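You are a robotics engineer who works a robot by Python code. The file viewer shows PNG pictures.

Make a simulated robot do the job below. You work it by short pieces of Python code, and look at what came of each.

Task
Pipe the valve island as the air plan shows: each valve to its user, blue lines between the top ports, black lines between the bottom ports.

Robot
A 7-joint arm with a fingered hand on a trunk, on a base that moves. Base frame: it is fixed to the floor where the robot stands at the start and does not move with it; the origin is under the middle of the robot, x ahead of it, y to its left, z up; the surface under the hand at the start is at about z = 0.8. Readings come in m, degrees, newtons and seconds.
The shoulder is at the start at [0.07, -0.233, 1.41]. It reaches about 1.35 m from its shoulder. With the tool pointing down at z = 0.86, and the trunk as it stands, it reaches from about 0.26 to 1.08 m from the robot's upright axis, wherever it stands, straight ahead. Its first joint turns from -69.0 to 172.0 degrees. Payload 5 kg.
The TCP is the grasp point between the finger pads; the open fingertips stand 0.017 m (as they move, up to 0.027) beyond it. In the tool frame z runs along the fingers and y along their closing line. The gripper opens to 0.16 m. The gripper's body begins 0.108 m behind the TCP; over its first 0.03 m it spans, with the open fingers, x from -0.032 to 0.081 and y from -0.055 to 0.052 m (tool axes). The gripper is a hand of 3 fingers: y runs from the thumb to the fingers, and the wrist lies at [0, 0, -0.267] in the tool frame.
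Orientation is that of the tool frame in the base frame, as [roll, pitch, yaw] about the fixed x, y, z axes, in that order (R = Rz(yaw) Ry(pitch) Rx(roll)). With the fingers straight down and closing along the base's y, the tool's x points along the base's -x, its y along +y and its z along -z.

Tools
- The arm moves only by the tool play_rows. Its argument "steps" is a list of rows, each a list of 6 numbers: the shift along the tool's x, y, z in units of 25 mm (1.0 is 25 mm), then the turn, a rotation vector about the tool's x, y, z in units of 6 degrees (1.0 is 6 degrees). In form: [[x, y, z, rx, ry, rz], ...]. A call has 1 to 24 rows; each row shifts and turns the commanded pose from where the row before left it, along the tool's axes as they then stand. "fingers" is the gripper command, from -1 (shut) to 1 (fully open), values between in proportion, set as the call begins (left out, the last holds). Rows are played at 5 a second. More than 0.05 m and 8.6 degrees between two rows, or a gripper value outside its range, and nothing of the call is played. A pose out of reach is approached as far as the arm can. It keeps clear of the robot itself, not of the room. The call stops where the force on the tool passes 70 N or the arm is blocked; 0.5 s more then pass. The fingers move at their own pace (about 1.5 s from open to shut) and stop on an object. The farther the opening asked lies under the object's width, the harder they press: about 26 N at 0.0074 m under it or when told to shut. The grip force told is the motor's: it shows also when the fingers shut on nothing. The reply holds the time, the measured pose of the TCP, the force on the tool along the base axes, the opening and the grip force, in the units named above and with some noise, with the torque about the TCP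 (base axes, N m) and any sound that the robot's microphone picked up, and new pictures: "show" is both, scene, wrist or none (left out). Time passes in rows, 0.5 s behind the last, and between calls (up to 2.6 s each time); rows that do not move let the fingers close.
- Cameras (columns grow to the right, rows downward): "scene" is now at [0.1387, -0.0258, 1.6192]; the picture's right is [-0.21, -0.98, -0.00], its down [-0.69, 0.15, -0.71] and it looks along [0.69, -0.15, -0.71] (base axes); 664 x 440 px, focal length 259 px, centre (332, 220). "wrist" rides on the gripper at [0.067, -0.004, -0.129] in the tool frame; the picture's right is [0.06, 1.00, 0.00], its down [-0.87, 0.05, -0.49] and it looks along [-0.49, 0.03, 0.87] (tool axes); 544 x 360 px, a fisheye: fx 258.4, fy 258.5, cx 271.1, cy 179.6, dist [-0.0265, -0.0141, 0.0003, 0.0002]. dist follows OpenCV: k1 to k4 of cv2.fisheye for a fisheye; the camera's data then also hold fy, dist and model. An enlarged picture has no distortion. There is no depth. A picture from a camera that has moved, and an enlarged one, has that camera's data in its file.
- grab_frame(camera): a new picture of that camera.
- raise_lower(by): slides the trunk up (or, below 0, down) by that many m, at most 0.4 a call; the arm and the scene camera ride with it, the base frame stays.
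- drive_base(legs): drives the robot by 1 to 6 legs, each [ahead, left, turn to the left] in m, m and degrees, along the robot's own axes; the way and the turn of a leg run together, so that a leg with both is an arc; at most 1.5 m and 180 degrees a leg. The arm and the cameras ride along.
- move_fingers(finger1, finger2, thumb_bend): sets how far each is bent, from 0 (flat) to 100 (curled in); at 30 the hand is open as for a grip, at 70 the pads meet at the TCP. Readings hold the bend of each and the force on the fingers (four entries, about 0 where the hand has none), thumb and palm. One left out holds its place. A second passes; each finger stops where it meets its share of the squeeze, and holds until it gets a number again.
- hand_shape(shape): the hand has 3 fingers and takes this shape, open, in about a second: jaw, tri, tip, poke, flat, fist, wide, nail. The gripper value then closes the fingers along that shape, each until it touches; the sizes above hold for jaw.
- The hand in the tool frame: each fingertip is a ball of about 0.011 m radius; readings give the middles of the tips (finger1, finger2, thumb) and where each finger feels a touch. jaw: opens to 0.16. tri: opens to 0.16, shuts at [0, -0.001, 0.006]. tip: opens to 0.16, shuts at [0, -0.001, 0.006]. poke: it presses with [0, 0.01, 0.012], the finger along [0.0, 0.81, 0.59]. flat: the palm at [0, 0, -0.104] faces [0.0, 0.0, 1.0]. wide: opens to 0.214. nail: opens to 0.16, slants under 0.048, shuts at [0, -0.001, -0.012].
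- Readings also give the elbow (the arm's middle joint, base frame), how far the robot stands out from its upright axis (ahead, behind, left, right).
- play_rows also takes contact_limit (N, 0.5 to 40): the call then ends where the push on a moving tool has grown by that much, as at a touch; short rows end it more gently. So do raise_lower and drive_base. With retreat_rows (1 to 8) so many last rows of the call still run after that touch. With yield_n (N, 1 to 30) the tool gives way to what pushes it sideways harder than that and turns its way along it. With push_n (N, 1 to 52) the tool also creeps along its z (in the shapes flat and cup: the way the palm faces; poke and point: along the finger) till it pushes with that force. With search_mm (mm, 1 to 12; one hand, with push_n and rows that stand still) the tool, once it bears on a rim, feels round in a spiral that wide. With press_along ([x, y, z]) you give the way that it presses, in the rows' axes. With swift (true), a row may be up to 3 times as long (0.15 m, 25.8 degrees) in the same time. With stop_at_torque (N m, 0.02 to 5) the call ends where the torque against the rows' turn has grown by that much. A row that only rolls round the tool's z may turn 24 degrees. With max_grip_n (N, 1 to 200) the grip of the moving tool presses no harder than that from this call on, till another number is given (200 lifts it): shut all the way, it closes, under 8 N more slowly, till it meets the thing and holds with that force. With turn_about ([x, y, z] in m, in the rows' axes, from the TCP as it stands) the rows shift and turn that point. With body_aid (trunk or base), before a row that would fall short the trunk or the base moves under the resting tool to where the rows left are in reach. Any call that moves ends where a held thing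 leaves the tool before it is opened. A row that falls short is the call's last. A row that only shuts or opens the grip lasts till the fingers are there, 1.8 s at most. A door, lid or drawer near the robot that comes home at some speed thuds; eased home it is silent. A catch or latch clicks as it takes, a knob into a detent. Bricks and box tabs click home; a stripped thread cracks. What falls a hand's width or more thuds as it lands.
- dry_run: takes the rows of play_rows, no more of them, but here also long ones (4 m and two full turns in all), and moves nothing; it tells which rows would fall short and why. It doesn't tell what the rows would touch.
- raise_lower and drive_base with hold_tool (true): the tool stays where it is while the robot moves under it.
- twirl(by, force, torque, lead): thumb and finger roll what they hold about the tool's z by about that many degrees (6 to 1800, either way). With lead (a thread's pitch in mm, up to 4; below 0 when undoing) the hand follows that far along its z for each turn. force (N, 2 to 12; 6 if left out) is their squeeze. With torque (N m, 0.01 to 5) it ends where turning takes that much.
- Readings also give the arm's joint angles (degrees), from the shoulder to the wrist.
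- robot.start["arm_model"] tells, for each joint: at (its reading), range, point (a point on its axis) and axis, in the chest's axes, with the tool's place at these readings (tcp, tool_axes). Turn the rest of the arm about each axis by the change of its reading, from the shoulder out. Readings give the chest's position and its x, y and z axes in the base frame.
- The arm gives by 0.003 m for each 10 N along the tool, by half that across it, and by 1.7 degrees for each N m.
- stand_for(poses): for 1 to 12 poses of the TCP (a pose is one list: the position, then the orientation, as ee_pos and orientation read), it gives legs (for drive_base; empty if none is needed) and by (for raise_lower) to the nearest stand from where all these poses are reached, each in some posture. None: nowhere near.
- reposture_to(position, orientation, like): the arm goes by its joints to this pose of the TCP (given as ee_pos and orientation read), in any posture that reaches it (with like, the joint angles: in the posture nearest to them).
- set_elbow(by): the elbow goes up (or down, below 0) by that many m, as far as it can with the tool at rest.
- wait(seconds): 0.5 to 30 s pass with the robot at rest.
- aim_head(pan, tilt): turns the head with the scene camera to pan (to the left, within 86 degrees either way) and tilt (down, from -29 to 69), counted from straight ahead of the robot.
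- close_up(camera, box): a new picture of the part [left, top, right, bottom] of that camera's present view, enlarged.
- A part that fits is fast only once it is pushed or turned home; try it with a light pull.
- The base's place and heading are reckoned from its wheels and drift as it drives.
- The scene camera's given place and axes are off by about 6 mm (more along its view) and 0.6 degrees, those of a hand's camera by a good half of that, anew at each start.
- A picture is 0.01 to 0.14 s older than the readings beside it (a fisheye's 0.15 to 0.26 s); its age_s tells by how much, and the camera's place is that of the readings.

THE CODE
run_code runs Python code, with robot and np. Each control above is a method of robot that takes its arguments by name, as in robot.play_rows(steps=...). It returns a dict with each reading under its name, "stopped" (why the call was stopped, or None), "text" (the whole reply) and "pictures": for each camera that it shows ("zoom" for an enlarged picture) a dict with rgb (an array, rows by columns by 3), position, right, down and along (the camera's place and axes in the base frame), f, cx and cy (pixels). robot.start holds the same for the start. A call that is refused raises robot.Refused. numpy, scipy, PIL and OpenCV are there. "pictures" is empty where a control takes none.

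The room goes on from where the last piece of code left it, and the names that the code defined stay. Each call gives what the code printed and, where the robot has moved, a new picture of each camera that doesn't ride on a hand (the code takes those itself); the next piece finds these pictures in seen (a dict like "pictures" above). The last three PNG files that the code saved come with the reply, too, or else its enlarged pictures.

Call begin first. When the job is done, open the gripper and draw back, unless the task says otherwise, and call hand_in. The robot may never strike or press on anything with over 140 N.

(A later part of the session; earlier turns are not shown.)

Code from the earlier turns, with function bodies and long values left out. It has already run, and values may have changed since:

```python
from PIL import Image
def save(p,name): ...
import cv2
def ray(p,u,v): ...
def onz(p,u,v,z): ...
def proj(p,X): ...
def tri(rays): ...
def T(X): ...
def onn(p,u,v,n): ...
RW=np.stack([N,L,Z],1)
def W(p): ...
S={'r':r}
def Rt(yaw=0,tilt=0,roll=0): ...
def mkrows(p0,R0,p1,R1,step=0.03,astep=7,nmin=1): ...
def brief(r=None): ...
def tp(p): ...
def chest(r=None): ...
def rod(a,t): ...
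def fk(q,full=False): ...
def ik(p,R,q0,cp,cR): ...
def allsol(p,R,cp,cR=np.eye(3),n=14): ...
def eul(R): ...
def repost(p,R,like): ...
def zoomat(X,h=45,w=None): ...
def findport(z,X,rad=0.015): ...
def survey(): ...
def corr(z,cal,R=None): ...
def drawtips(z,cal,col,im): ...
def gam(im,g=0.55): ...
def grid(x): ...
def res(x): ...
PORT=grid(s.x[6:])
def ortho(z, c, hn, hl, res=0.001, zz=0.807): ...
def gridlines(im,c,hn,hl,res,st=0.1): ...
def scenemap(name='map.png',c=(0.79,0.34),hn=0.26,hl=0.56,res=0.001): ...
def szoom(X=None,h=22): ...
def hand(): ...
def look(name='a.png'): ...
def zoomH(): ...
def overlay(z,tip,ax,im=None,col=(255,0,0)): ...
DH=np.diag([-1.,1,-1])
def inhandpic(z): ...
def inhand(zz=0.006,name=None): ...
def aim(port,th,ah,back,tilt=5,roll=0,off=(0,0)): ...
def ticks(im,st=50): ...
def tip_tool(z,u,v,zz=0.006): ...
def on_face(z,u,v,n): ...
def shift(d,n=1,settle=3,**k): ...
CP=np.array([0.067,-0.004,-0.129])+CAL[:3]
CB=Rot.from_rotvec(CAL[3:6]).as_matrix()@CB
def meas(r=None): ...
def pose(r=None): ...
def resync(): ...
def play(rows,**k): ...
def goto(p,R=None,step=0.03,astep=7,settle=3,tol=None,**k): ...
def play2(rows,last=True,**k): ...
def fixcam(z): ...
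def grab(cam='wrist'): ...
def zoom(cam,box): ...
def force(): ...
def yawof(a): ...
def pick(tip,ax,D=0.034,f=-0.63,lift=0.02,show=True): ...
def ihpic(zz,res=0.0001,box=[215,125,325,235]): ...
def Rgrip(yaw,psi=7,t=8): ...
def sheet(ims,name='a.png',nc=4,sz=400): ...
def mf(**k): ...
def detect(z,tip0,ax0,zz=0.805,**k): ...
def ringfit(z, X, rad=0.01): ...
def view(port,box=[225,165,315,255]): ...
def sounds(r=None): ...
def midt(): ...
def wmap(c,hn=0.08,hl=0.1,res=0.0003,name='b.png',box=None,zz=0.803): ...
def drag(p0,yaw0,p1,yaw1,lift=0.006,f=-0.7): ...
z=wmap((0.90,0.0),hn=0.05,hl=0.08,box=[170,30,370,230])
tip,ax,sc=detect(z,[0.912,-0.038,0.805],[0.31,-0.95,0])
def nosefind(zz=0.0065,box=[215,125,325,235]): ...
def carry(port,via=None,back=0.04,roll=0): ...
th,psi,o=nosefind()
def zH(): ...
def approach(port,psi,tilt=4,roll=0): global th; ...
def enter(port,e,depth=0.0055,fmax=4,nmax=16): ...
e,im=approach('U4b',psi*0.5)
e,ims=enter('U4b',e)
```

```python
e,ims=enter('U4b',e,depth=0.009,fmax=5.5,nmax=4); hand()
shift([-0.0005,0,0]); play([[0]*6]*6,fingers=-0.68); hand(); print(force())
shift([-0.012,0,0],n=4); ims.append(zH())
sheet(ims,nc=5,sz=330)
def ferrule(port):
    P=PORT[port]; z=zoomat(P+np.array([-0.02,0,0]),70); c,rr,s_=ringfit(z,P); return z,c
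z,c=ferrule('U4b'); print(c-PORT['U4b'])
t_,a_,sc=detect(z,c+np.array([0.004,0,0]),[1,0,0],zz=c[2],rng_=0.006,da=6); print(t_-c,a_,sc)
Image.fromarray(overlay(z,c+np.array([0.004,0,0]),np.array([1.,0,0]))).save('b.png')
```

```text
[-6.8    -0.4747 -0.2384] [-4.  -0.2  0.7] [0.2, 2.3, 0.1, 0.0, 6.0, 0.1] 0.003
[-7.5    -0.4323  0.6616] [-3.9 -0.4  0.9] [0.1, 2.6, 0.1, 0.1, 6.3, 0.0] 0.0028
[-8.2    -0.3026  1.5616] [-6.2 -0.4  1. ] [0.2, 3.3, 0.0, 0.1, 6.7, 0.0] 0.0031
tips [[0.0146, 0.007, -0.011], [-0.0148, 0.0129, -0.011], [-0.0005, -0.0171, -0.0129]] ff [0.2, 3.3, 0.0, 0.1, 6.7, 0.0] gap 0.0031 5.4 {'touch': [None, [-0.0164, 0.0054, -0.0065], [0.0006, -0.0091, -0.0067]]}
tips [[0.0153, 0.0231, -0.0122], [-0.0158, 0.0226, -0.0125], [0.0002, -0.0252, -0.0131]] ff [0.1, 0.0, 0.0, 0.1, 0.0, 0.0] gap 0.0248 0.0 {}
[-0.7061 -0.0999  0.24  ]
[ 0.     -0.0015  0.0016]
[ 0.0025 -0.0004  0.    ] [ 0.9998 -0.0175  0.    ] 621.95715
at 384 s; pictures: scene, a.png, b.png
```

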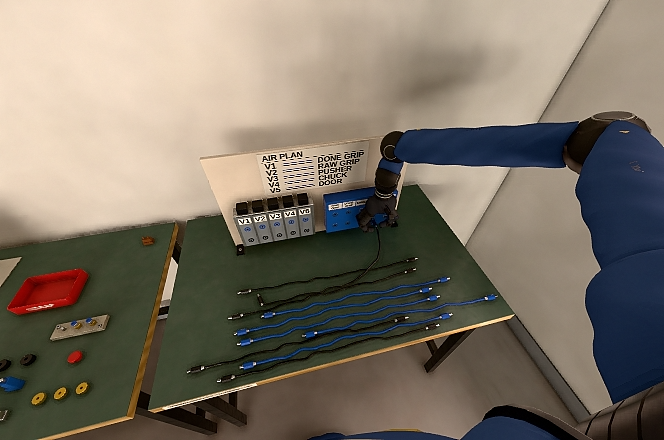

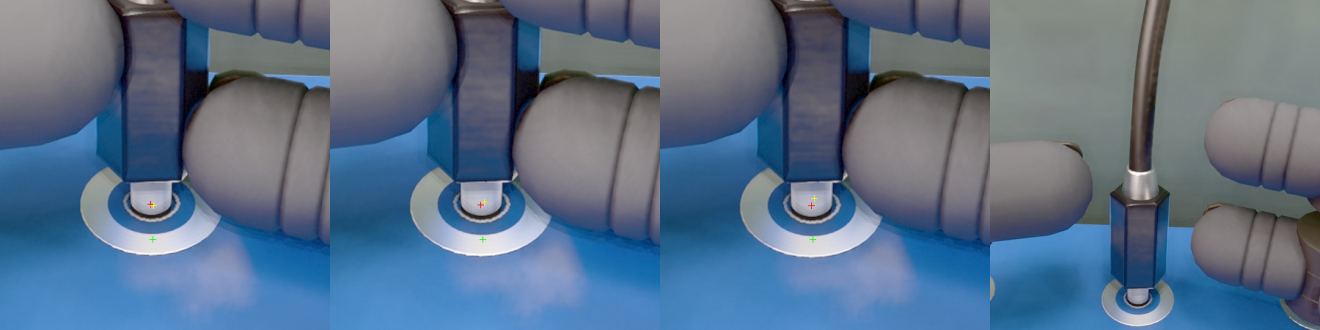

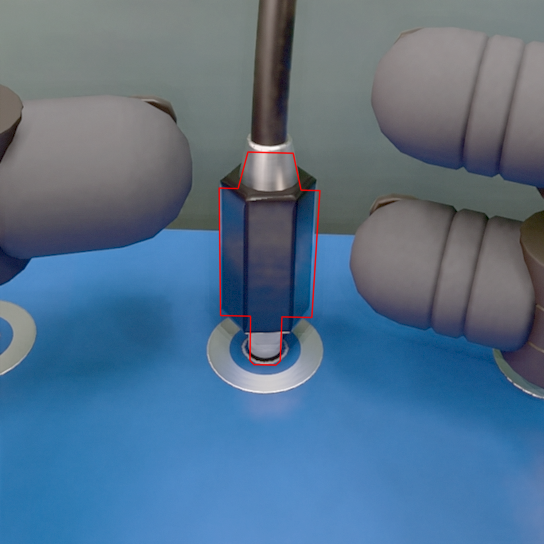

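```python
R2=Rt(0,5); F2=np.array([-0.015,0.0,-0.012])
goto(c+np.array([-0.050,0,0])-R2@F2,R2,step=0.004,astep=2,contact_limit=3)
ims=[zH()]
play([[0]*6]*5,fingers=-0.89,max_grip_n=15); hand(); ims.append(zH())
for i in range(6):
    shift([0.001,0,0],settle=2); f=force(); print(f.round(1),end=' '); hand(); ims.append(zH())
    if f[0]<-7: break
sheet(ims,sz=350)
```

```text
tips [[0.0147, 0.0154, -0.0122], [-0.015, 0.0147, -0.0117], [-0.0002, -0.0164, -0.013]] ff [0.1, 0.1, 0.0, 0.0, 0.0, 0.0] gap 0.0086 0.1 {}
[ 0.2  0.2 -0.3] tips [[0.0147, 0.0154, -0.0122], [-0.015, 0.0147, -0.0117], [-0.0002, -0.0164, -0.013]] ff [0.1, 0.0, 0.1, 0.0, 0.1, 0.0] gap 0.0086 0.0 {}
[0.1 0.4 0.3] tips [[0.0147, 0.0154, -0.0122], [-0.015, 0.0147, -0.0117], [-0.0002, -0.0164, -0.013]] ff [0.1, 0.0, 0.1, 0.0, 0.0, 0.0] gap 0.0086 0.1 {}
[ 0.1 -0.3 -0. ] tips [[0.0147, 0.0154, -0.0122], [-0.015, 0.0147, -0.0117], [-0.0002, -0.0164, -0.013]] ff [0.0, 0.0, 0.0, 0.0, 0.0, 0.1] gap 0.0086 0.1 {}
[-0.1  0.  -0.3] tips [[0.0147, 0.0154, -0.0122], [-0.015, 0.0147, -0.0117], [-0.0002, -0.0164, -0.013]] ff [0.1, 0.1, 0.0, 0.0, 0.0, 0.0] gap 0.0086 0.0 {}
[0.4 0.1 0.2] tips [[0.0147, 0.0154, -0.0122], [-0.015, 0.0147, -0.0117], [-0.0002, -0.0164, -0.013]] ff [0.0, 0.1, 0.0, 0.0, 0.0, 0.0] gap 0.0086 0.1 {}
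[ 0.3 -0.1  0.1] tips [[0.0147, 0.0154, -0.0122], [-0.015, 0.0147, -0.0117], [-0.0002, -0.0164, -0.013]] ff [0.0, 0.0, 0.0, 0.0, 0.0, 0.0] gap 0.0086 0.1 {}
at 392 s; pictures: scene, a.png
```

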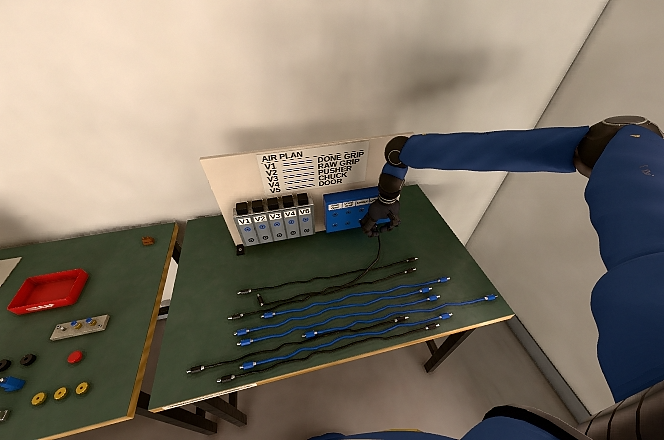

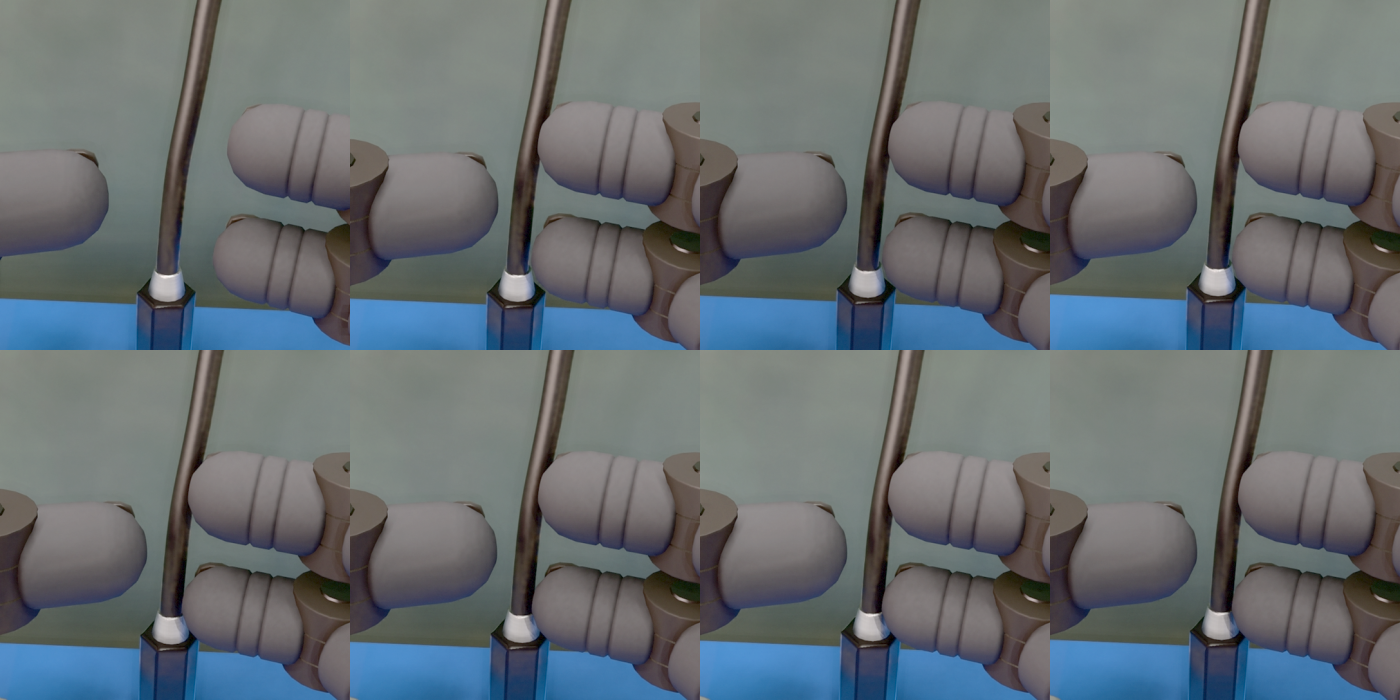

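```python
CP=CP+0.0045*CB[:,2]
for k in PORT: PORT[k]=PORT[k]+np.array([0.003,0,-0.0025])
z,c=ferrule('U4b'); print(c,PORT['U4b']); p,R=pose(); b_=p+R@F2; print(b_-c)
shift([-0.001,(c-b_)[1],(c-b_)[2]],n=3); ims=[zH()]
for i in range(11):
    shift([0.001,0,0],settle=2); f=force(); print(f.round(1),sounds(),end=' '); hand(); ims.append(zH())
    if f[0]<-9: break
sheet([i[150:,75:469] for i in ims],sz=330)
```

```text
[1.0057 0.1534 0.8729] [1.0057 0.1538 0.8724]
[-0.047  -0.0009  0.0031]
[0.3 0.  0. ] [] tips [[0.0147, 0.0154, -0.0122], [-0.015, 0.0147, -0.0117], [-0.0002, -0.0164, -0.013]] ff [0.0, 0.0, 0.0, 0.0, 0.0, 0.1] gap 0.0086 0.0 {}
[-0.2  0.1 -0.2] [] tips [[0.0147, 0.0154, -0.0122], [-0.015, 0.0147, -0.0117], [-0.0002, -0.0164, -0.013]] ff [0.0, 0.0, 0.1, 0.0, 0.1, 0.1] gap 0.0086 0.1 {}
[ 0.5 -0.1  0.1] [] tips [[0.0147, 0.0154, -0.0122], [-0.015, 0.0147, -0.0117], [-0.0002, -0.0164, -0.013]] ff [0.0, 0.0, 0.0, 0.1, 0.0, 0.0] gap 0.0086 0.0 {}
[ 0.1 -0.1 -0.2] [] tips [[0.0147, 0.0154, -0.0122], [-0.015, 0.0147, -0.0117], [-0.0002, -0.0164, -0.013]] ff [0.0, 0.0, 0.0, 0.0, 0.0, 0.0] gap 0.0086 0.1 {}
[-0.8 -0.3 -0. ] [] tips [[0.0147, 0.0154, -0.0122], [-0.015, 0.0147, -0.0117], [-0.0002, -0.0164, -0.013]] ff [0.0, 0.4, 0.1, 0.0, 0.0, 0.0] gap 0.0086 0.0 {'touch': [None, [-0.0228, 0.0089, -0.0086], None]}
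[-0.8  0.5  0.3] [] tips [[0.0147, 0.0154, -0.0122], [-0.015, 0.0147, -0.0117], [-0.0002, -0.0164, -0.013]] ff [0.0, 1.4, 0.1, 0.1, 0.0, 0.0] gap 0.0085 0.1 {'touch': [None, [-0.022, 0.0089, -0.0096], None]}
[-2.1  1.2  0.2] [] tips [[0.0147, 0.0154, -0.0122], [-0.0155, 0.015, -0.0112], [-0.0002, -0.0164, -0.013]] ff [0.1, 2.1, 0.0, 0.0, 0.1, 0.0] gap 0.0085 0.1 {'touch': [None, [-0.0208, 0.0081, -0.009], None]}
[-0.6  0.9  0.5] [] tips [[0.0147, 0.0154, -0.0122], [-0.0154, 0.0156, -0.0123], [-0.0002, -0.0164, -0.013]] ff [0.0, 1.3, 0.0, 0.0, 0.0, 0.0] gap 0.0091 0.1 {'touch': [None, [-0.0181, 0.0069, -0.0087], None]}
[-1.6  1.   0.4] [] tips [[0.0147, 0.0154, -0.0122], [-0.0154, 0.016, -0.0122], [-0.0002, -0.0164, -0.013]] ff [0.0, 2.1, 0.0, 0.1, 0.1, 0.0] gap 0.0089 0.2 {'touch': [None, [-0.0178, 0.008, -0.0078], None]}
[-1.7  1.6  0.7] [] tips [[0.0147, 0.0154, -0.0122], [-0.0151, 0.0152, -0.011], [-0.0002, -0.0164, -0.013]] ff [0.0, 1.9, 0.0, 0.1, 0.0, 0.1] gap 0.0084 0.0 {'touch': [None, [-0.0167, 0.0068, -0.0079], None]}
[-0.6  1.1  0.4] [] tips [[0.0147, 0.0154, -0.0122], [-0.0159, 0.0144, -0.0121], [-0.0002, -0.0164, -0.013]] ff [0.0, 1.2, 0.0, 0.1, 0.0, 0.0] gap 0.0084 0.2 {'touch': [None, [-0.0161, 0.006, -0.0078], None]}
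at 401 s; pictures: scene, a.png
```

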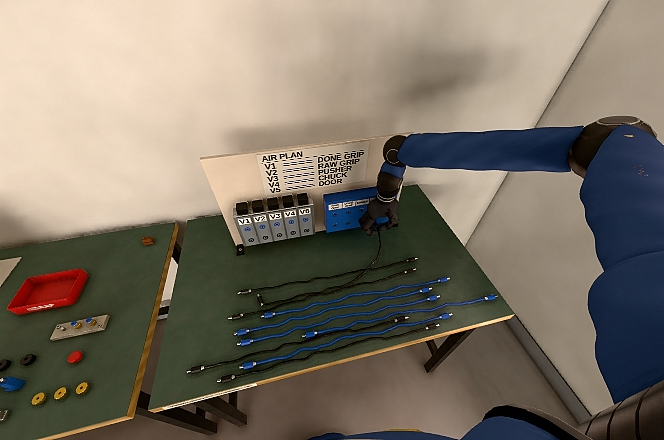

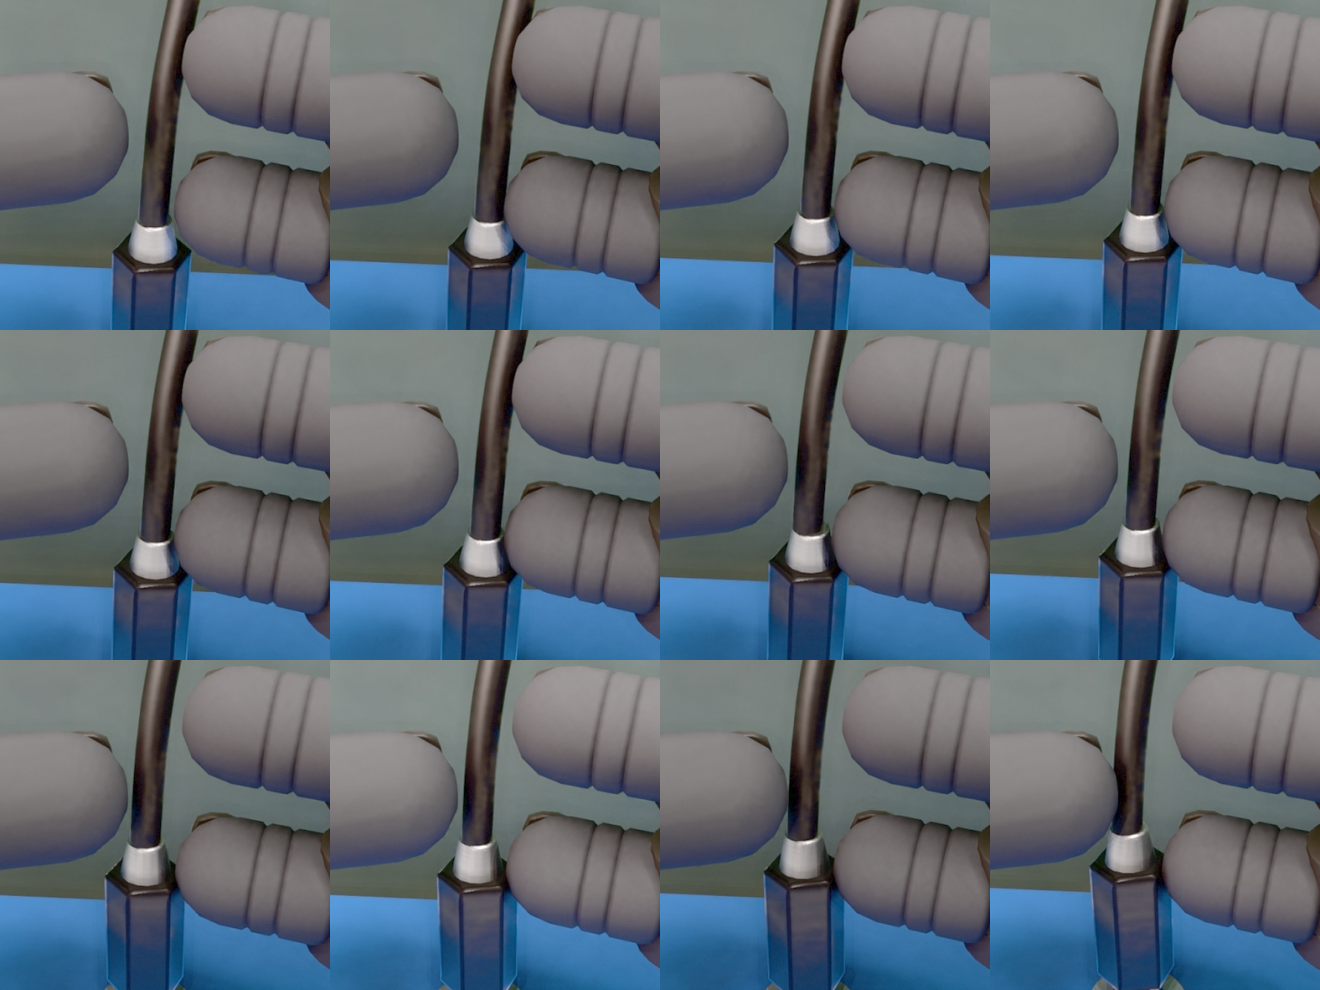

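```python
shift([-0.009,0,0],n=5); play([[0]*6]*4,fingers=-0.6); ims=[zH()]
CP=CP+0.002*CB[:,2]
for k in PORT: PORT[k]=PORT[k]+np.array([0.001,0,-0.0015])
shift([0,0,0.045],n=5,contact_limit=5); shift([-0.02,0,0.005],n=2)
S['r']=robot.hand_shape(shape='tip'); play([[0]*6]*6,fingers=-0.65,max_grip_n=30)
MIDT=np.array([-0.0075,-0.001,0.0055]); Rg=Rgrip(0,29,32); P=PORT['U4b']
goto(P+np.array([-0.05,0,0.03])-Rg@MIDT,Rg,step=0.01,astep=4)
z,c=ferrule('U4b'); print(c-P); ims.append(overlay(z,c+np.array([0.003,0,0]),np.array([1.,0,0])))
sheet(ims,sz=544)
```

```text
[ 0.     -0.0001  0.0032]
at 416 s; pictures: scene, a.png
```

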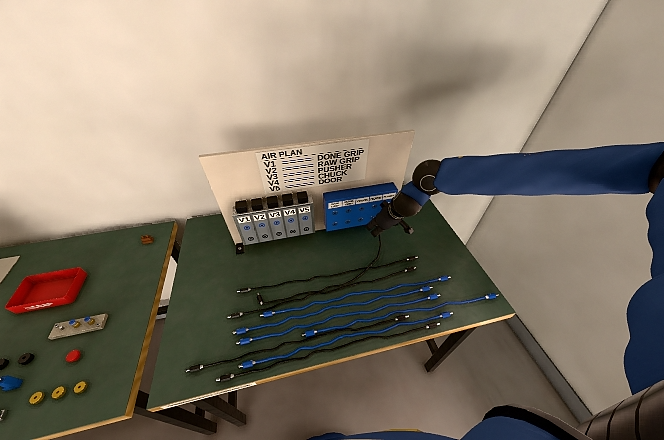

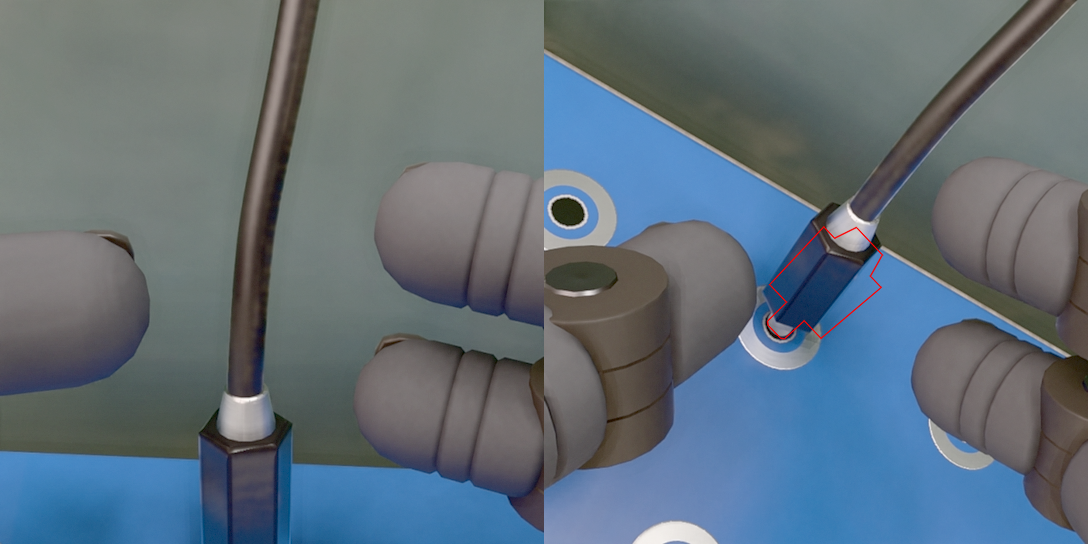

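```python
CP=CP-0.003*CB[:,2]
for k in PORT: PORT[k]=PORT[k]+np.array([-0.0017,0,0.003])
print(PORT['U4b'])
def findferrule(port,s=0.039):
    P=PORT[port]; X=P+np.array([-s,0,-0.002]); z=zoomat(X,45); u,v=proj(z,X)[0]; sc=z['f']/np.linalg.norm(X-z['position'])
    g=cv2.GaussianBlur(z['rgb'].astype(np.float32),(0,0),1.5); mn=g.min(2); m=np.zeros(mn.shape,np.uint8); cv2.circle(m,(int(u),int(v)),int(0.0095*sc),1,-1)
    thr=0.55*np.percentile(mn[m>0],97); n,lab,st,ce=cv2.connectedComponentsWithStats(((mn>thr)&(m>0)).astype(np.uint8))
    k=1+np.argmax(st[1:,4]); pts=np.argwhere(lab==k)[:,::-1].astype(np.float32); (cu,cv_),rad=cv2.minEnclosingCircle(pts)
    im=gam(z['rgb']).copy(); cv2.circle(im,(int(cu),int(cv_)),int(rad),(255,0,0),1); cv2.drawMarker(im,(int(u),int(v)),(0,255,0),cv2.MARKER_CROSS,9,1)
    F=on_face(z,cu,cv_,X[0]); print('ferrule',((F-P)*1000).round(1),'r',round(rad/sc*1000,1)); return F,im
P=PORT['U4b']; F,im=findferrule('U4b'); ims=[im]
goto(np.array([P[0]-0.048,F[1],F[2]])-Rg@MIDT,Rg,step=0.004,contact_limit=3)
F,im=findferrule('U4b'); ims.append(im)
p,R=pose(); d=F-(p+R@MIDT); shift([0,d[1],d[2]])
play([[0]*6]*5,fingers=-0.93); hand(); print(force()); ims.append(zH())
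sheet(ims,sz=500)
```

```text
[1.005  0.1538 0.8739]
ferrule [-39.   -3.6  -3.2] r 4.5
ferrule [-39.    0.3  -8.7] r 7.5
tips [[0.0153, 0.0132, 0.0057], [-0.0142, 0.0111, 0.0062], [0.0, -0.0112, 0.0049]] ff [0.0, 0.0, 0.0, 0.0, 0.1, 0.1] gap 0.0021 0.7 {}
[-0.6183 -0.0717 -0.11  ]
at 422 s; pictures: scene, a.png
```

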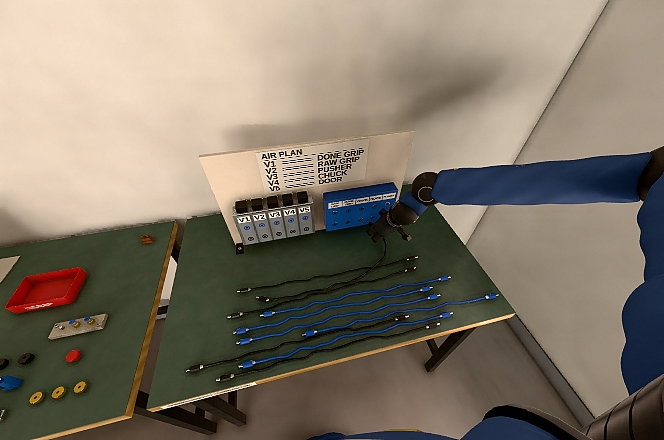

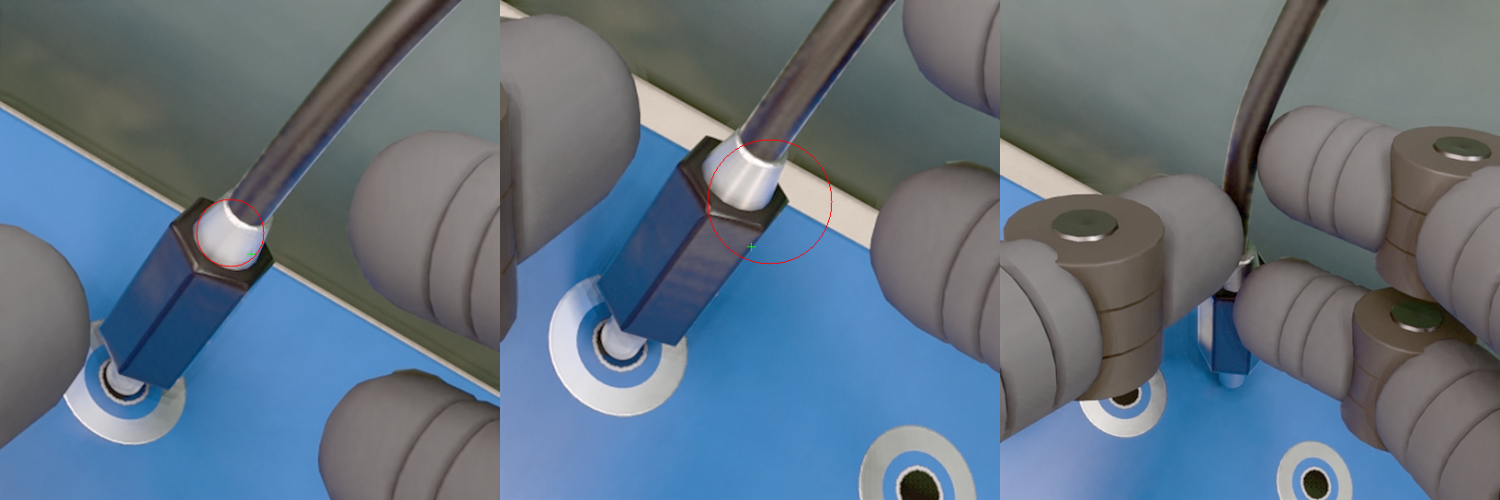

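```python
look('a.png')
play([[0]*6]*4,fingers=-1,max_grip_n=8); hand()
shift([-0.04,0,-0.02],n=10); hand(); look('b.png');
```

```text
tips [[0.0151, 0.0124, 0.0056], [-0.0147, 0.0087, 0.0047], [0.0005, -0.0115, 0.0037]] ff [0.0, 0.1, 0.1, 0.1, 0.0, 0.1] gap 0.0021 3.3 {}
STOPPED stopped in row 5: the held thing left the tool; the commanded pose is now the measured one
tips [[0.0145, 0.008, 0.0054], [-0.0146, 0.0088, 0.0053], [0.0001, -0.007, 0.0033]] ff [0.0, 0.1, 0.0, 0.0, 0.0, 0.0] gap 0.0 5.5 {}
at 424 s; pictures: scene, a.png, b.png
```

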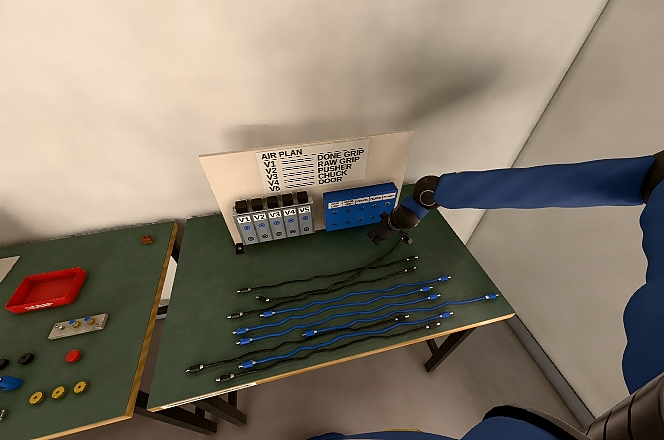

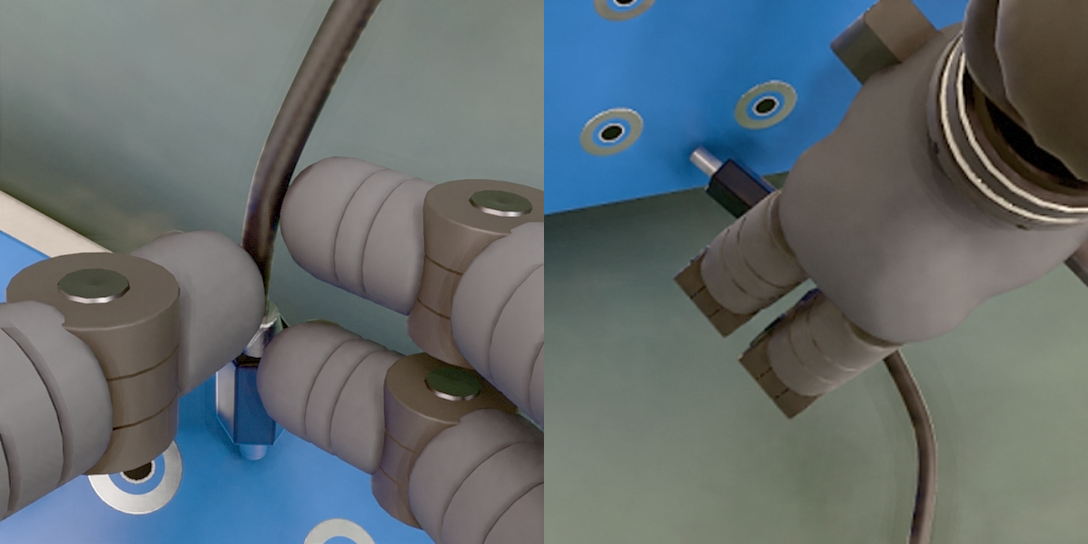

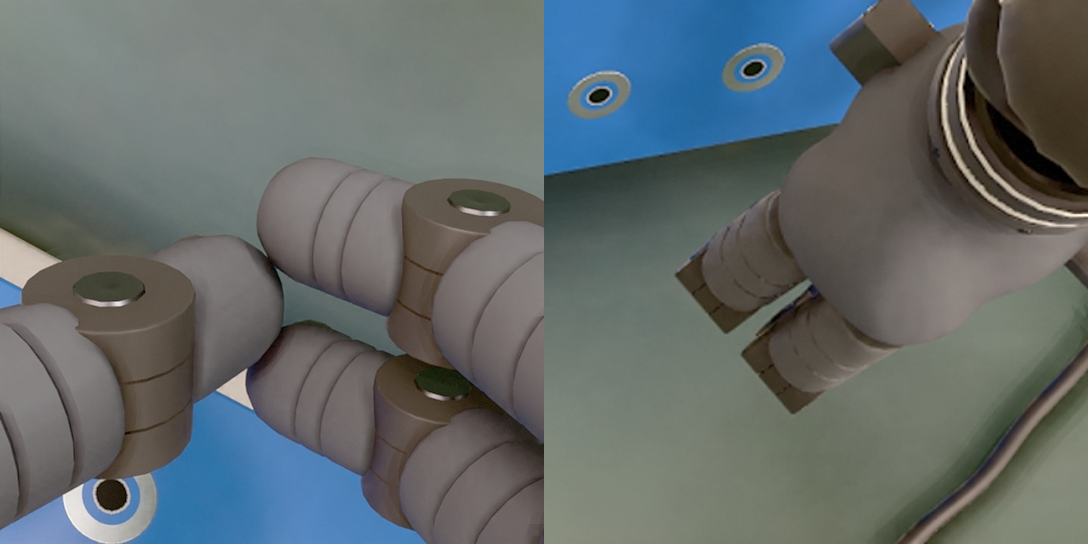

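```python
goto([0.88,0.10,0.92],Rt(0,5),step=0.01,astep=4)
S['r']=robot.hand_shape(shape='nail')
goto([0.86,0.30,0.93],Rt(-20,0)); 
s1=gam(szoom(pose()[0]+np.array([0,0,0.05]),h=45)['rgb'],0.7)
goto([0.86,0.30,0.93],Rt(0,0)); w=grab(); Image.fromarray(s1).save('a.png')
scenemap(); hand()
cp,cR=chest()
for l_ in (0.1,0.42,0.52,0.63):
    for z_ in (0.874,0.934):
        print(l_,z_,ik([0.87,l_,z_],Rt(-90),[90,20,-115,100,-60,0,150],cp,cR))
```

```text
tips [[0.015, 0.0915, 0.0059], [-0.0155, 0.0912, 0.0062], [-0.0004, -0.0919, 0.005]] ff [0.0, 0.1, 0.1, 0.0, 0.1, 0.0] gap 0.1587 0.0 {}
0.1 0.874 (array([  95.75  ,   53.3311, -122.2686,  104.1894,  -62.2371,   -3.2186,  137.8166]), np.float64(2.151408235333215e-05), np.float64(21.76286296471617))
0.1 0.934 (array([ 102.9691,   53.851 , -124.8141,  107.2156,  -64.544 ,    0.297 ,  139.8302]), np.float64(2.1665856656414964e-05), np.float64(19.45597757105783))
0.42 0.874 (array([  87.0306,   27.5837, -109.1582,  104.3862,  -70.6118,   -7.6254,  164.6722]), np.float64(6.620682017839086e-05), np.float64(7.327830513641231))
0.42 0.934 (array([  92.2348,   28.1246, -108.8596,  107.5414,  -72.3392,   -3.4672,  167.2761]), np.float64(0.00010435324491221041), np.float64(4.7238790189937845))
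0.52 0.874 (array([  83.5653,   18.653 , -103.9829,   99.4638,  -75.0643,   -8.6887,  169.1328]), np.float64(0.00015259513847874214), np.float64(2.867188191545324))
0.52 0.934 (array([  88.3799,   19.1346, -103.1823,  102.5958,  -76.861 ,   -4.5183,  171.8169]), np.float64(0.00025164327397558616), np.float64(0.18310186592594846))
0.63 0.874 (array([  81.2283,    8.1806, -100.6599,   91.4712,  -78.236 ,   -9.0424,  171.8645]), np.float64(0.00025775795583226556), np.float64(0.13546825455097178))
0.63 0.934 (array([ 82.3549,   9.1771, -94.8509,  93.415 , -84.    ,  -7.4594, 172.    ]), np.float64(0.005930092660797375), np.float64(1.4210854715202004e-14))
at 432 s; pictures: scene, a.png, map.png
```

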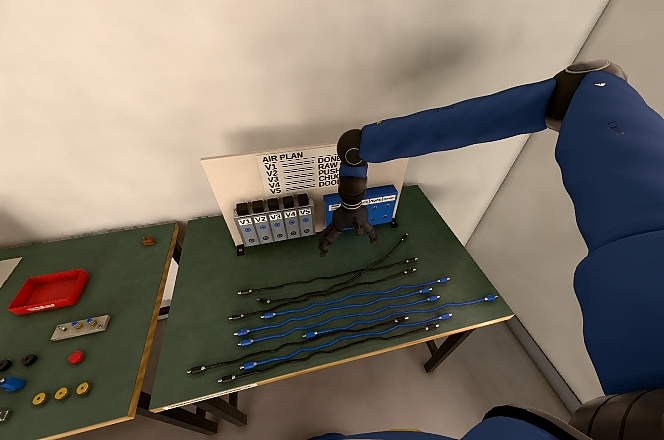

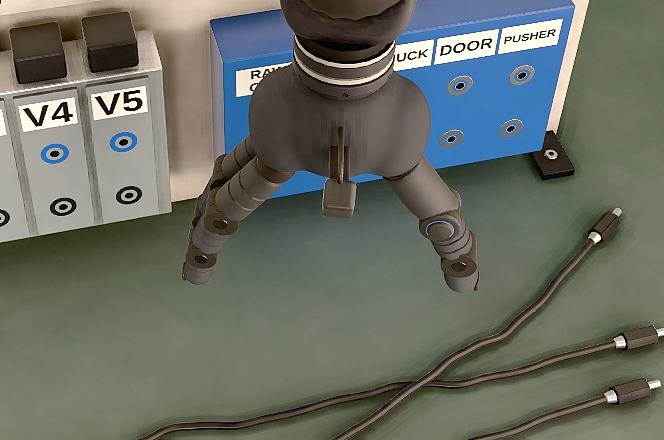

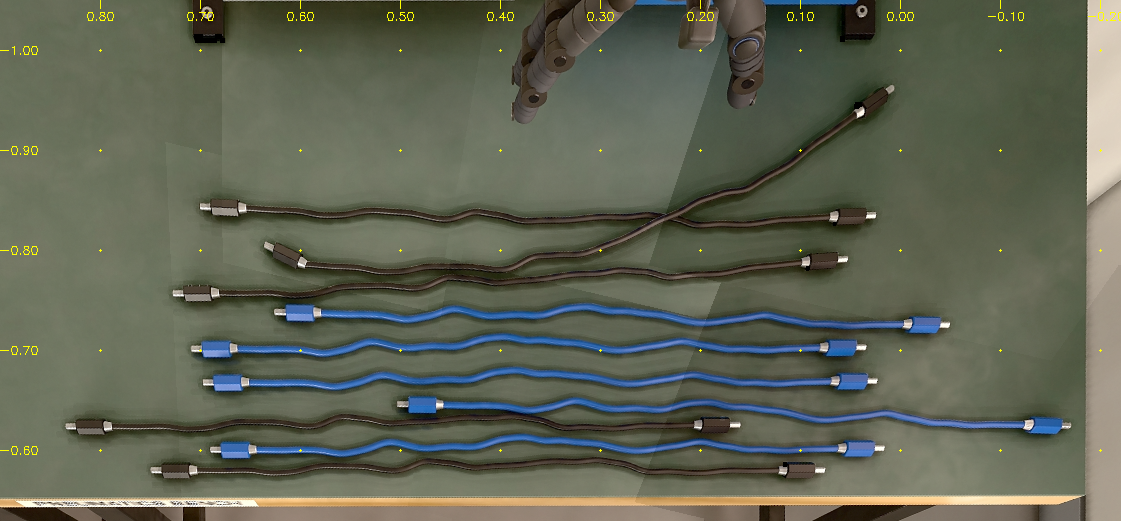

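```python
play([[0]*6]*6,fingers=-0.5,max_grip_n=5)
goto([0.88,0.09,0.86],Rt(-50),step=0.02)
z=zoom('wrist',[170,30,370,230]); tip,ax,sc=detect(z,[0.952,0.014,0.805],[0.57,-0.82,0],rng_=0.02); print(tip,ax,sc)
ims=[overlay(z,tip,ax)]
h0=tip-ax*0.085
drag(h0,yawof(ax),(0.885,0.05),-75)
goto([0.90,0.0,0.845],Rt(-75),step=0.012)
z=zoom('wrist',[170,30,370,230]); tip,ax,sc=detect(z,[0.907,-0.032,0.805],[0.26,-0.96,0],rng_=0.02); print(tip,ax,sc); ims.append(overlay(z,tip,ax)); sheet(ims)
```

```text
[0.9465 0.0081 0.805 ] [ 0.4509 -0.8926  0.    ] 782.88214
STOPPED stopped in row 7: the force on the tool changed by as much as was asked; the commanded pos
tips [[0.0151, 0.0096, -0.0116], [-0.0153, 0.0112, -0.0124], [0.0007, -0.0141, -0.0149]] ff [0.5, 0.8, 0.1, 0.1, 1.6, 0.0] gap 0.003 0.6 {'touch': [[0.0151, 0.01, -0.0025], [-0.0154, 0.0108, -0.0018], [0.0002, -0.0135, -0.0015]]}
tips [[0.0147, 0.0112, -0.0121], [-0.0153, 0.0112, -0.0124], [-0.0003, -0.0145, -0.0128]] ff [0.0, 0.0, 0.0, 0.0, 0.0, 0.0] gap 0.0026 0.5 {}
[ 0.902  -0.0314  0.805 ] [ 0.2614 -0.9652  0.    ] 1209.3535
at 455 s; pictures: scene, a.png
```

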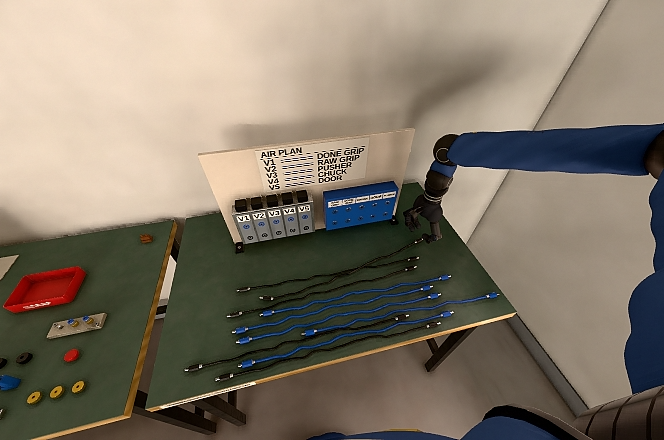

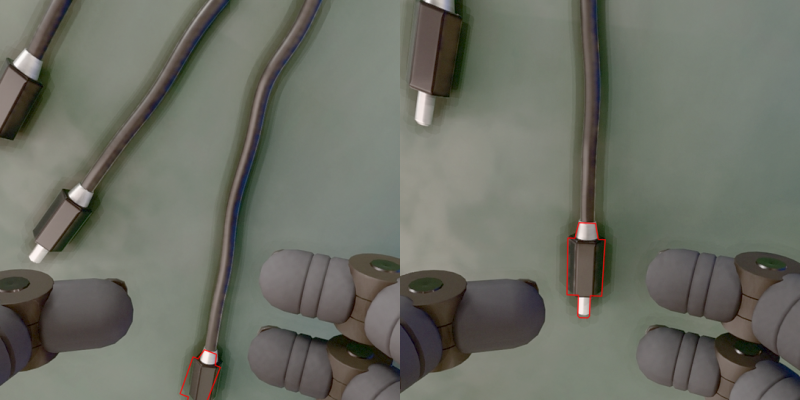

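```python
im=pick(tip,ax,D=0.034)
carry('U4b',([0.92,0.08,0.86],Rt(-30)))
th,psi,o=nosefind(); 
e,im=approach('U4b',psi*0.5)
e,ims=enter('U4b',e,depth=0.006,fmax=3.8); sheet([o[:400]]+[im[50:500,20:470]]+ims[1::2]+ims[-1:],nc=5,sz=300); hand()
```

```text
STOPPED stopped in row 6: the force on the tool changed by as much as was asked; the commanded pos
down [0.8951 0.0013 0.7984]
tips [[0.0145, 0.0062, -0.0109], [-0.0155, 0.0141, -0.012], [0.0, -0.019, -0.0132]] ff [1.1, 2.6, 0.1, 0.1, 6.3, 0.0] gap 0.0055 5.1 {'touch': [[0.0109, 0.0056, -0.005], [-0.0151, 0.0072, -0.0067], [-0.0001, -0.0114, -0.0081]]}
tips [[0.0145, 0.0062, -0.0109], [-0.0151, 0.0132, -0.0108], [0.0, -0.019, -0.0132]] ff [0.3, 2.1, 0.0, 0.0, 4.5, 0.0] gap 0.0053 5.3 {'touch': [[0.006, 0.0045, -0.0086], [-0.0147, 0.0057, -0.0077], [0.0005, -0.0098, -0.008]]}
tips [[0.015, 0.0083, -0.0108], [-0.0151, 0.0132, -0.0108], [0.0, -0.019, -0.0132]] ff [0.3, 2.2, 0.0, 0.1, 4.4, 0.0] gap 0.0053 4.8 {'touch': [[0.0063, 0.0039, -0.0093], [-0.0151, 0.0065, -0.0082], [-0.0001, -0.0102, -0.0084]]}
nose [ 0.0318 -0.003   0.0065] yaw 1.5 score 377
aligned [ 0.003   0.0002 -0.0003] [-0.0145  0.0842 -0.05  ]
[ 2.3  -0.02 -0.42] [ 0.   0.2 -0.4] [0.2, 2.1, 0.0, 0.1, 4.4, 0.0] 0.0053
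[ 1.6   -0.008  0.632] [-2.3  0.1  0. ] [0.6, 2.1, 0.0, 0.0, 4.7, 0.1] 0.005
[ 0.9    -0.8032  0.1528] [-3.9 -0.3  0.2] [1.1, 1.5, 0.0, 0.0, 4.1, 0.0] 0.0046
tips [[0.015, 0.0083, -0.0108], [-0.015, 0.013, -0.0109], [-0.0007, -0.0181, -0.0129]] ff [1.1, 1.5, 0.0, 0.0, 4.1, 0.0] gap 0.0046 4.7 {'touch': [[0.0068, 0.0027, -0.0093], [-0.016, 0.0053, -0.0073], [0.0003, -0.0087, -0.0076]]}
at 476 s; pictures: scene, a.png
```

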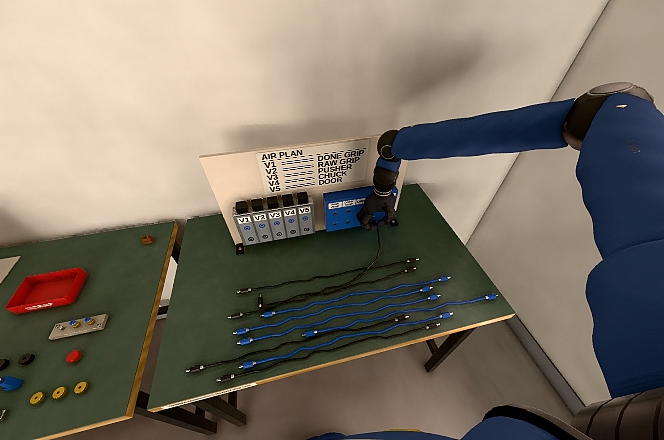

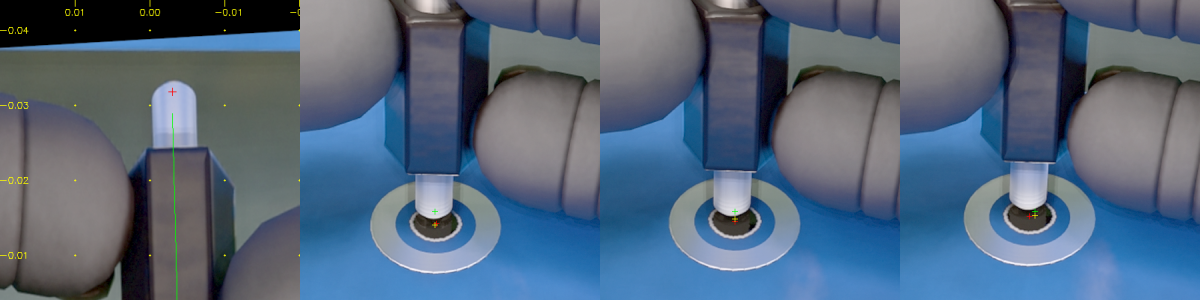

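```python
shift([-0.03,0,0.002],n=8); th,psi,o=nosefind(); hand()
BOX=[225,165,315,255]
def gmag(z):
    g=cv2.GaussianBlur(z['rgb'].astype(np.float32).mean(2),(0,0),1.5); return np.sqrt(np.hypot(cv2.Sobel(g,cv2.CV_32F,1,0),cv2.Sobel(g,cv2.CV_32F,0,1)))
def setref():
    z=zoom('wrist',BOX); p,R=pose(); u,v=proj(z,p+R@th)[0]; x0,y0=int(u)-60,int(v)-110
    S['ref']=(gmag(z)[y0:y0+85,x0:x0+105],x0,y0,u,v)
def los(port,n=None):
    z=zoom('wrist',BOX); T_,x0,y0,u,v=S['ref']; G=gmag(z)[y0-35:y0+85+35,x0-30:x0+105+30]
    M=cv2.matchTemplate(G,T_,cv2.TM_CCOEFF_NORMED); i,j=np.unravel_index(M.argmax(),M.shape); du,dv=j-30,i-35
    c,rr,s_=ringfit(z,S.get('c',PORT[port])); S['c']=c
    q=on_face(z,u+du,v+dv,c[0]); p,R=pose(); t=p+R@th
    im=gam(z['rgb']).copy()
    for (a,b),col in ((proj(z,c)[0],(255,0,0)),((u+du,v+dv),(0,255,0))): cv2.drawMarker(im,(int(round(a)),int(round(b))),col,cv2.MARKER_CROSS,9,1)
    return np.array([c[0]-t[0],c[1]-q[1],c[2]-q[2]]),(du,dv,round(float(M.max()),2)),im[100:480,70:450]
def approach(port,psi,tilt=4,roll=0,back=0.005):
    ps=np.radians(psi); R_=aim(port,th,np.array([-np.cos(ps),np.sin(ps),0]),0,tilt=tilt,roll=roll)[1]
    P=PORT[port].copy(); S['c']=P.copy(); setref()
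    goto(P+np.array([-0.012,0,0.004])-R_@th,R_,step=0.006,astep=2,contact_limit=4)
    p,R=pose(); d=R@(th-CP); S['los']=d/d[0]
    e,sl,im=los(port); dn=e[0]-back; shift(np.array([0,e[1],e[2]])+dn*S['los'],n=3,contact_limit=3)
    e,sl,im=los(port); shift([0,e[1],e[2]]); e,sl,im=los(port); print('aligned',(e*1000).round(1),sl)
    return e,im
def touch(port,e,nmax=18,thr=0.8,st=0.0005):
    ims=[]; S['f0']=np.mean([RW.T@np.array(play([[0]*6]*5)['mean force'])],0)
    for i in range(nmax):
        shift(np.array([0,0.6*e[1],0.5*e[2]])+st*S['los'],settle=4); f=force()-S['f0']; e,sl,im=los(port); ims.append(im)
        print((e*1000).round(1),sl,f.round(1))
        if f[0]<-thr or abs(f[2])>1.2 or max(abs(sl[0]),abs(sl[1]))>5: break
    return e,ims
e,im=approach('U4b',psi*0.5); e,ims=touch('U4b',e); sheet([o[:400],im]+ims[-6:],sz=330); hand()
```

```text
nose [ 0.0273 -0.0035  0.0065] yaw -2.5 score 347
tips [[0.0159, 0.0069, -0.0107], [-0.0152, 0.0129, -0.0121], [0.0007, -0.0168, -0.0131]] ff [0.5, 2.0, 0.0, 0.1, 6.1, 0.0] gap 0.0021 5.4 {'touch': [[0.0067, 0.0032, -0.0077], [-0.0161, 0.0054, -0.0039], [0.0019, -0.0085, -0.0053]]}
STOPPED stopped in row 4: the force on the tool changed by as much as was asked; the commanded pos
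aligned [ 5.4 -0.2  0.3] (np.int64(-1), np.int64(-1), 0.76)
[ 4.9 -0.2 -1.1] (np.int64(0), np.int64(0), 0.76) [0.3 0.5 0.4]
[ 4.4 -0.  -0.7] (np.int64(4), np.int64(1), 0.71) [0.1 1.  0.8]
[ 3.9 -0.2 -0.4] (np.int64(3), np.int64(2), 0.71) [-0.3  0.5  1.3]
tips [[0.0159, 0.0069, -0.0107], [-0.0149, 0.0135, -0.0114], [0.0007, -0.0168, -0.0131]] ff [0.9, 2.7, 0.0, 0.0, 6.1, 0.0] gap 0.0015 4.9 {'touch': [[0.0064, 0.0029, -0.0077], [-0.016, 0.005, -0.0052], [0.0006, -0.0076, -0.0062]]}
at 487 s; pictures: scene, a.png
```

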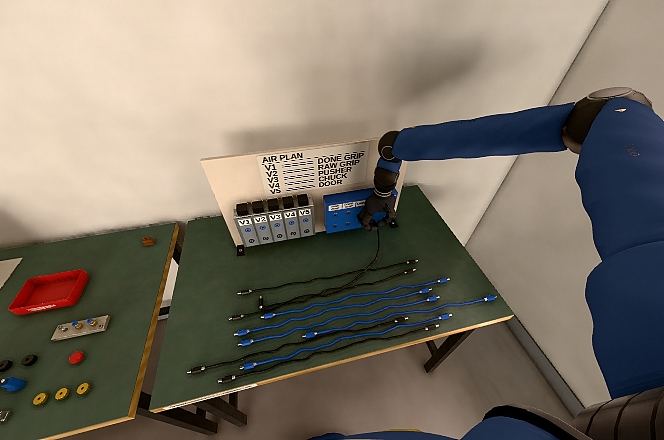

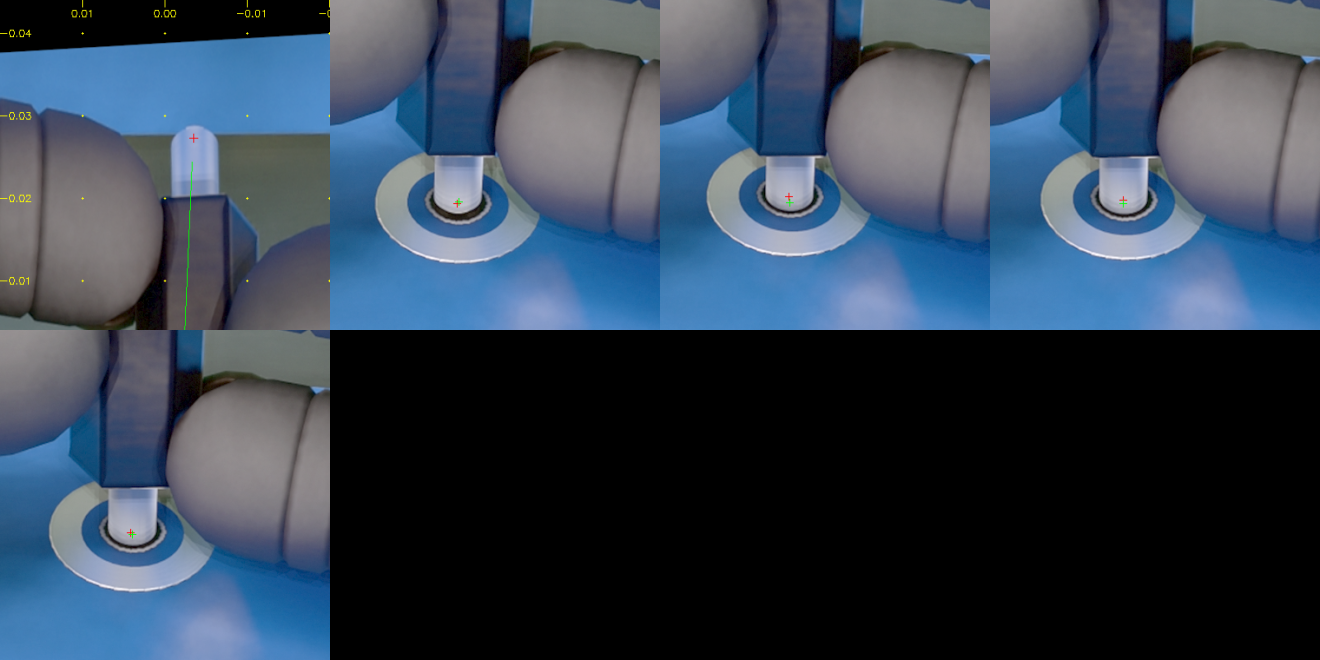

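```python
def feed(port,total=0.005,fmax=3.8,st=0.0006,f0=np.zeros(3)):
    ims=[]; f=force()-f0; d=0
    while d<total:
        lat=np.clip(f[1:]*0.0003,-0.0005,0.0005)*(np.abs(f[1:])>0.5)
        shift([st,lat[0],lat[1]],settle=4); d+=st; f=force()-f0; e,sl,im=los(port); ims.append(im)
        t=S['r'].get('touch',[None]*3)
        print(round(d*1000,1),(e*1000).round(1),[float(v) for v in sl],f.round(1),S['r']['finger forces'][:2],S['r']['finger forces'][4],S['r']['finger_gap'])
        if f[0]<-fmax: break
    return ims
print(force())
ims=feed('U4b',fmax=4.5); sheet(ims[-8:],sz=330); hand()
```

```text
[-0.595  0.602  0.82 ]
0.6 [ 3.3 -0.2 -0.5] [3.0, 2.0, 0.71] [-0.7  0.4  1. ] [0.9, 2.6] 6.2 0.0015
1.2 [ 2.7 -0.2 -1.5] [3.0, 1.0, 0.72] [-1.9  0.3  0. ] [0.9, 2.9] 6.0 0.0015
1.8 [ 2.1  0.  -1.9] [5.0, 2.0, 0.69] [-2.4  1.   0.7] [1.1, 3.5] 6.5 0.0021
2.4 [ 1.5  0.  -1.8] [4.0, 2.0, 0.7] [-2.8  0.7  1. ] [1.1, 3.5] 6.5 0.0016
3.0 [ 0.9  0.  -2.3] [4.0, 2.0, 0.7] [-3.4  0.7  0.2] [1.1, 3.6] 6.3 0.0016
3.6 [ 0.3 -0.1 -2.7] [0.0, 0.0, 0.73] [-4.  -0.6  0.4] [1.1, 2.6] 6.6 0.0016
4.2 [-0.3 -0.3 -3.4] [-1.0, -1.0, 0.72] [-6.  -0.8  0.7] [1.2, 2.3] 7.1 0.0016
tips [[0.0159, 0.0069, -0.0107], [-0.0153, 0.0117, -0.0118], [0.0007, -0.0168, -0.0131]] ff [1.2, 2.3, 0.0, 0.1, 7.1, 0.1] gap 0.0016 4.5 {'touch': [[0.0072, 0.0038, -0.008], [-0.0136, 0.0037, -0.0051], [-0.0005, -0.0089, -0.0063]]}
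at 495 s; pictures: scene, a.png
```

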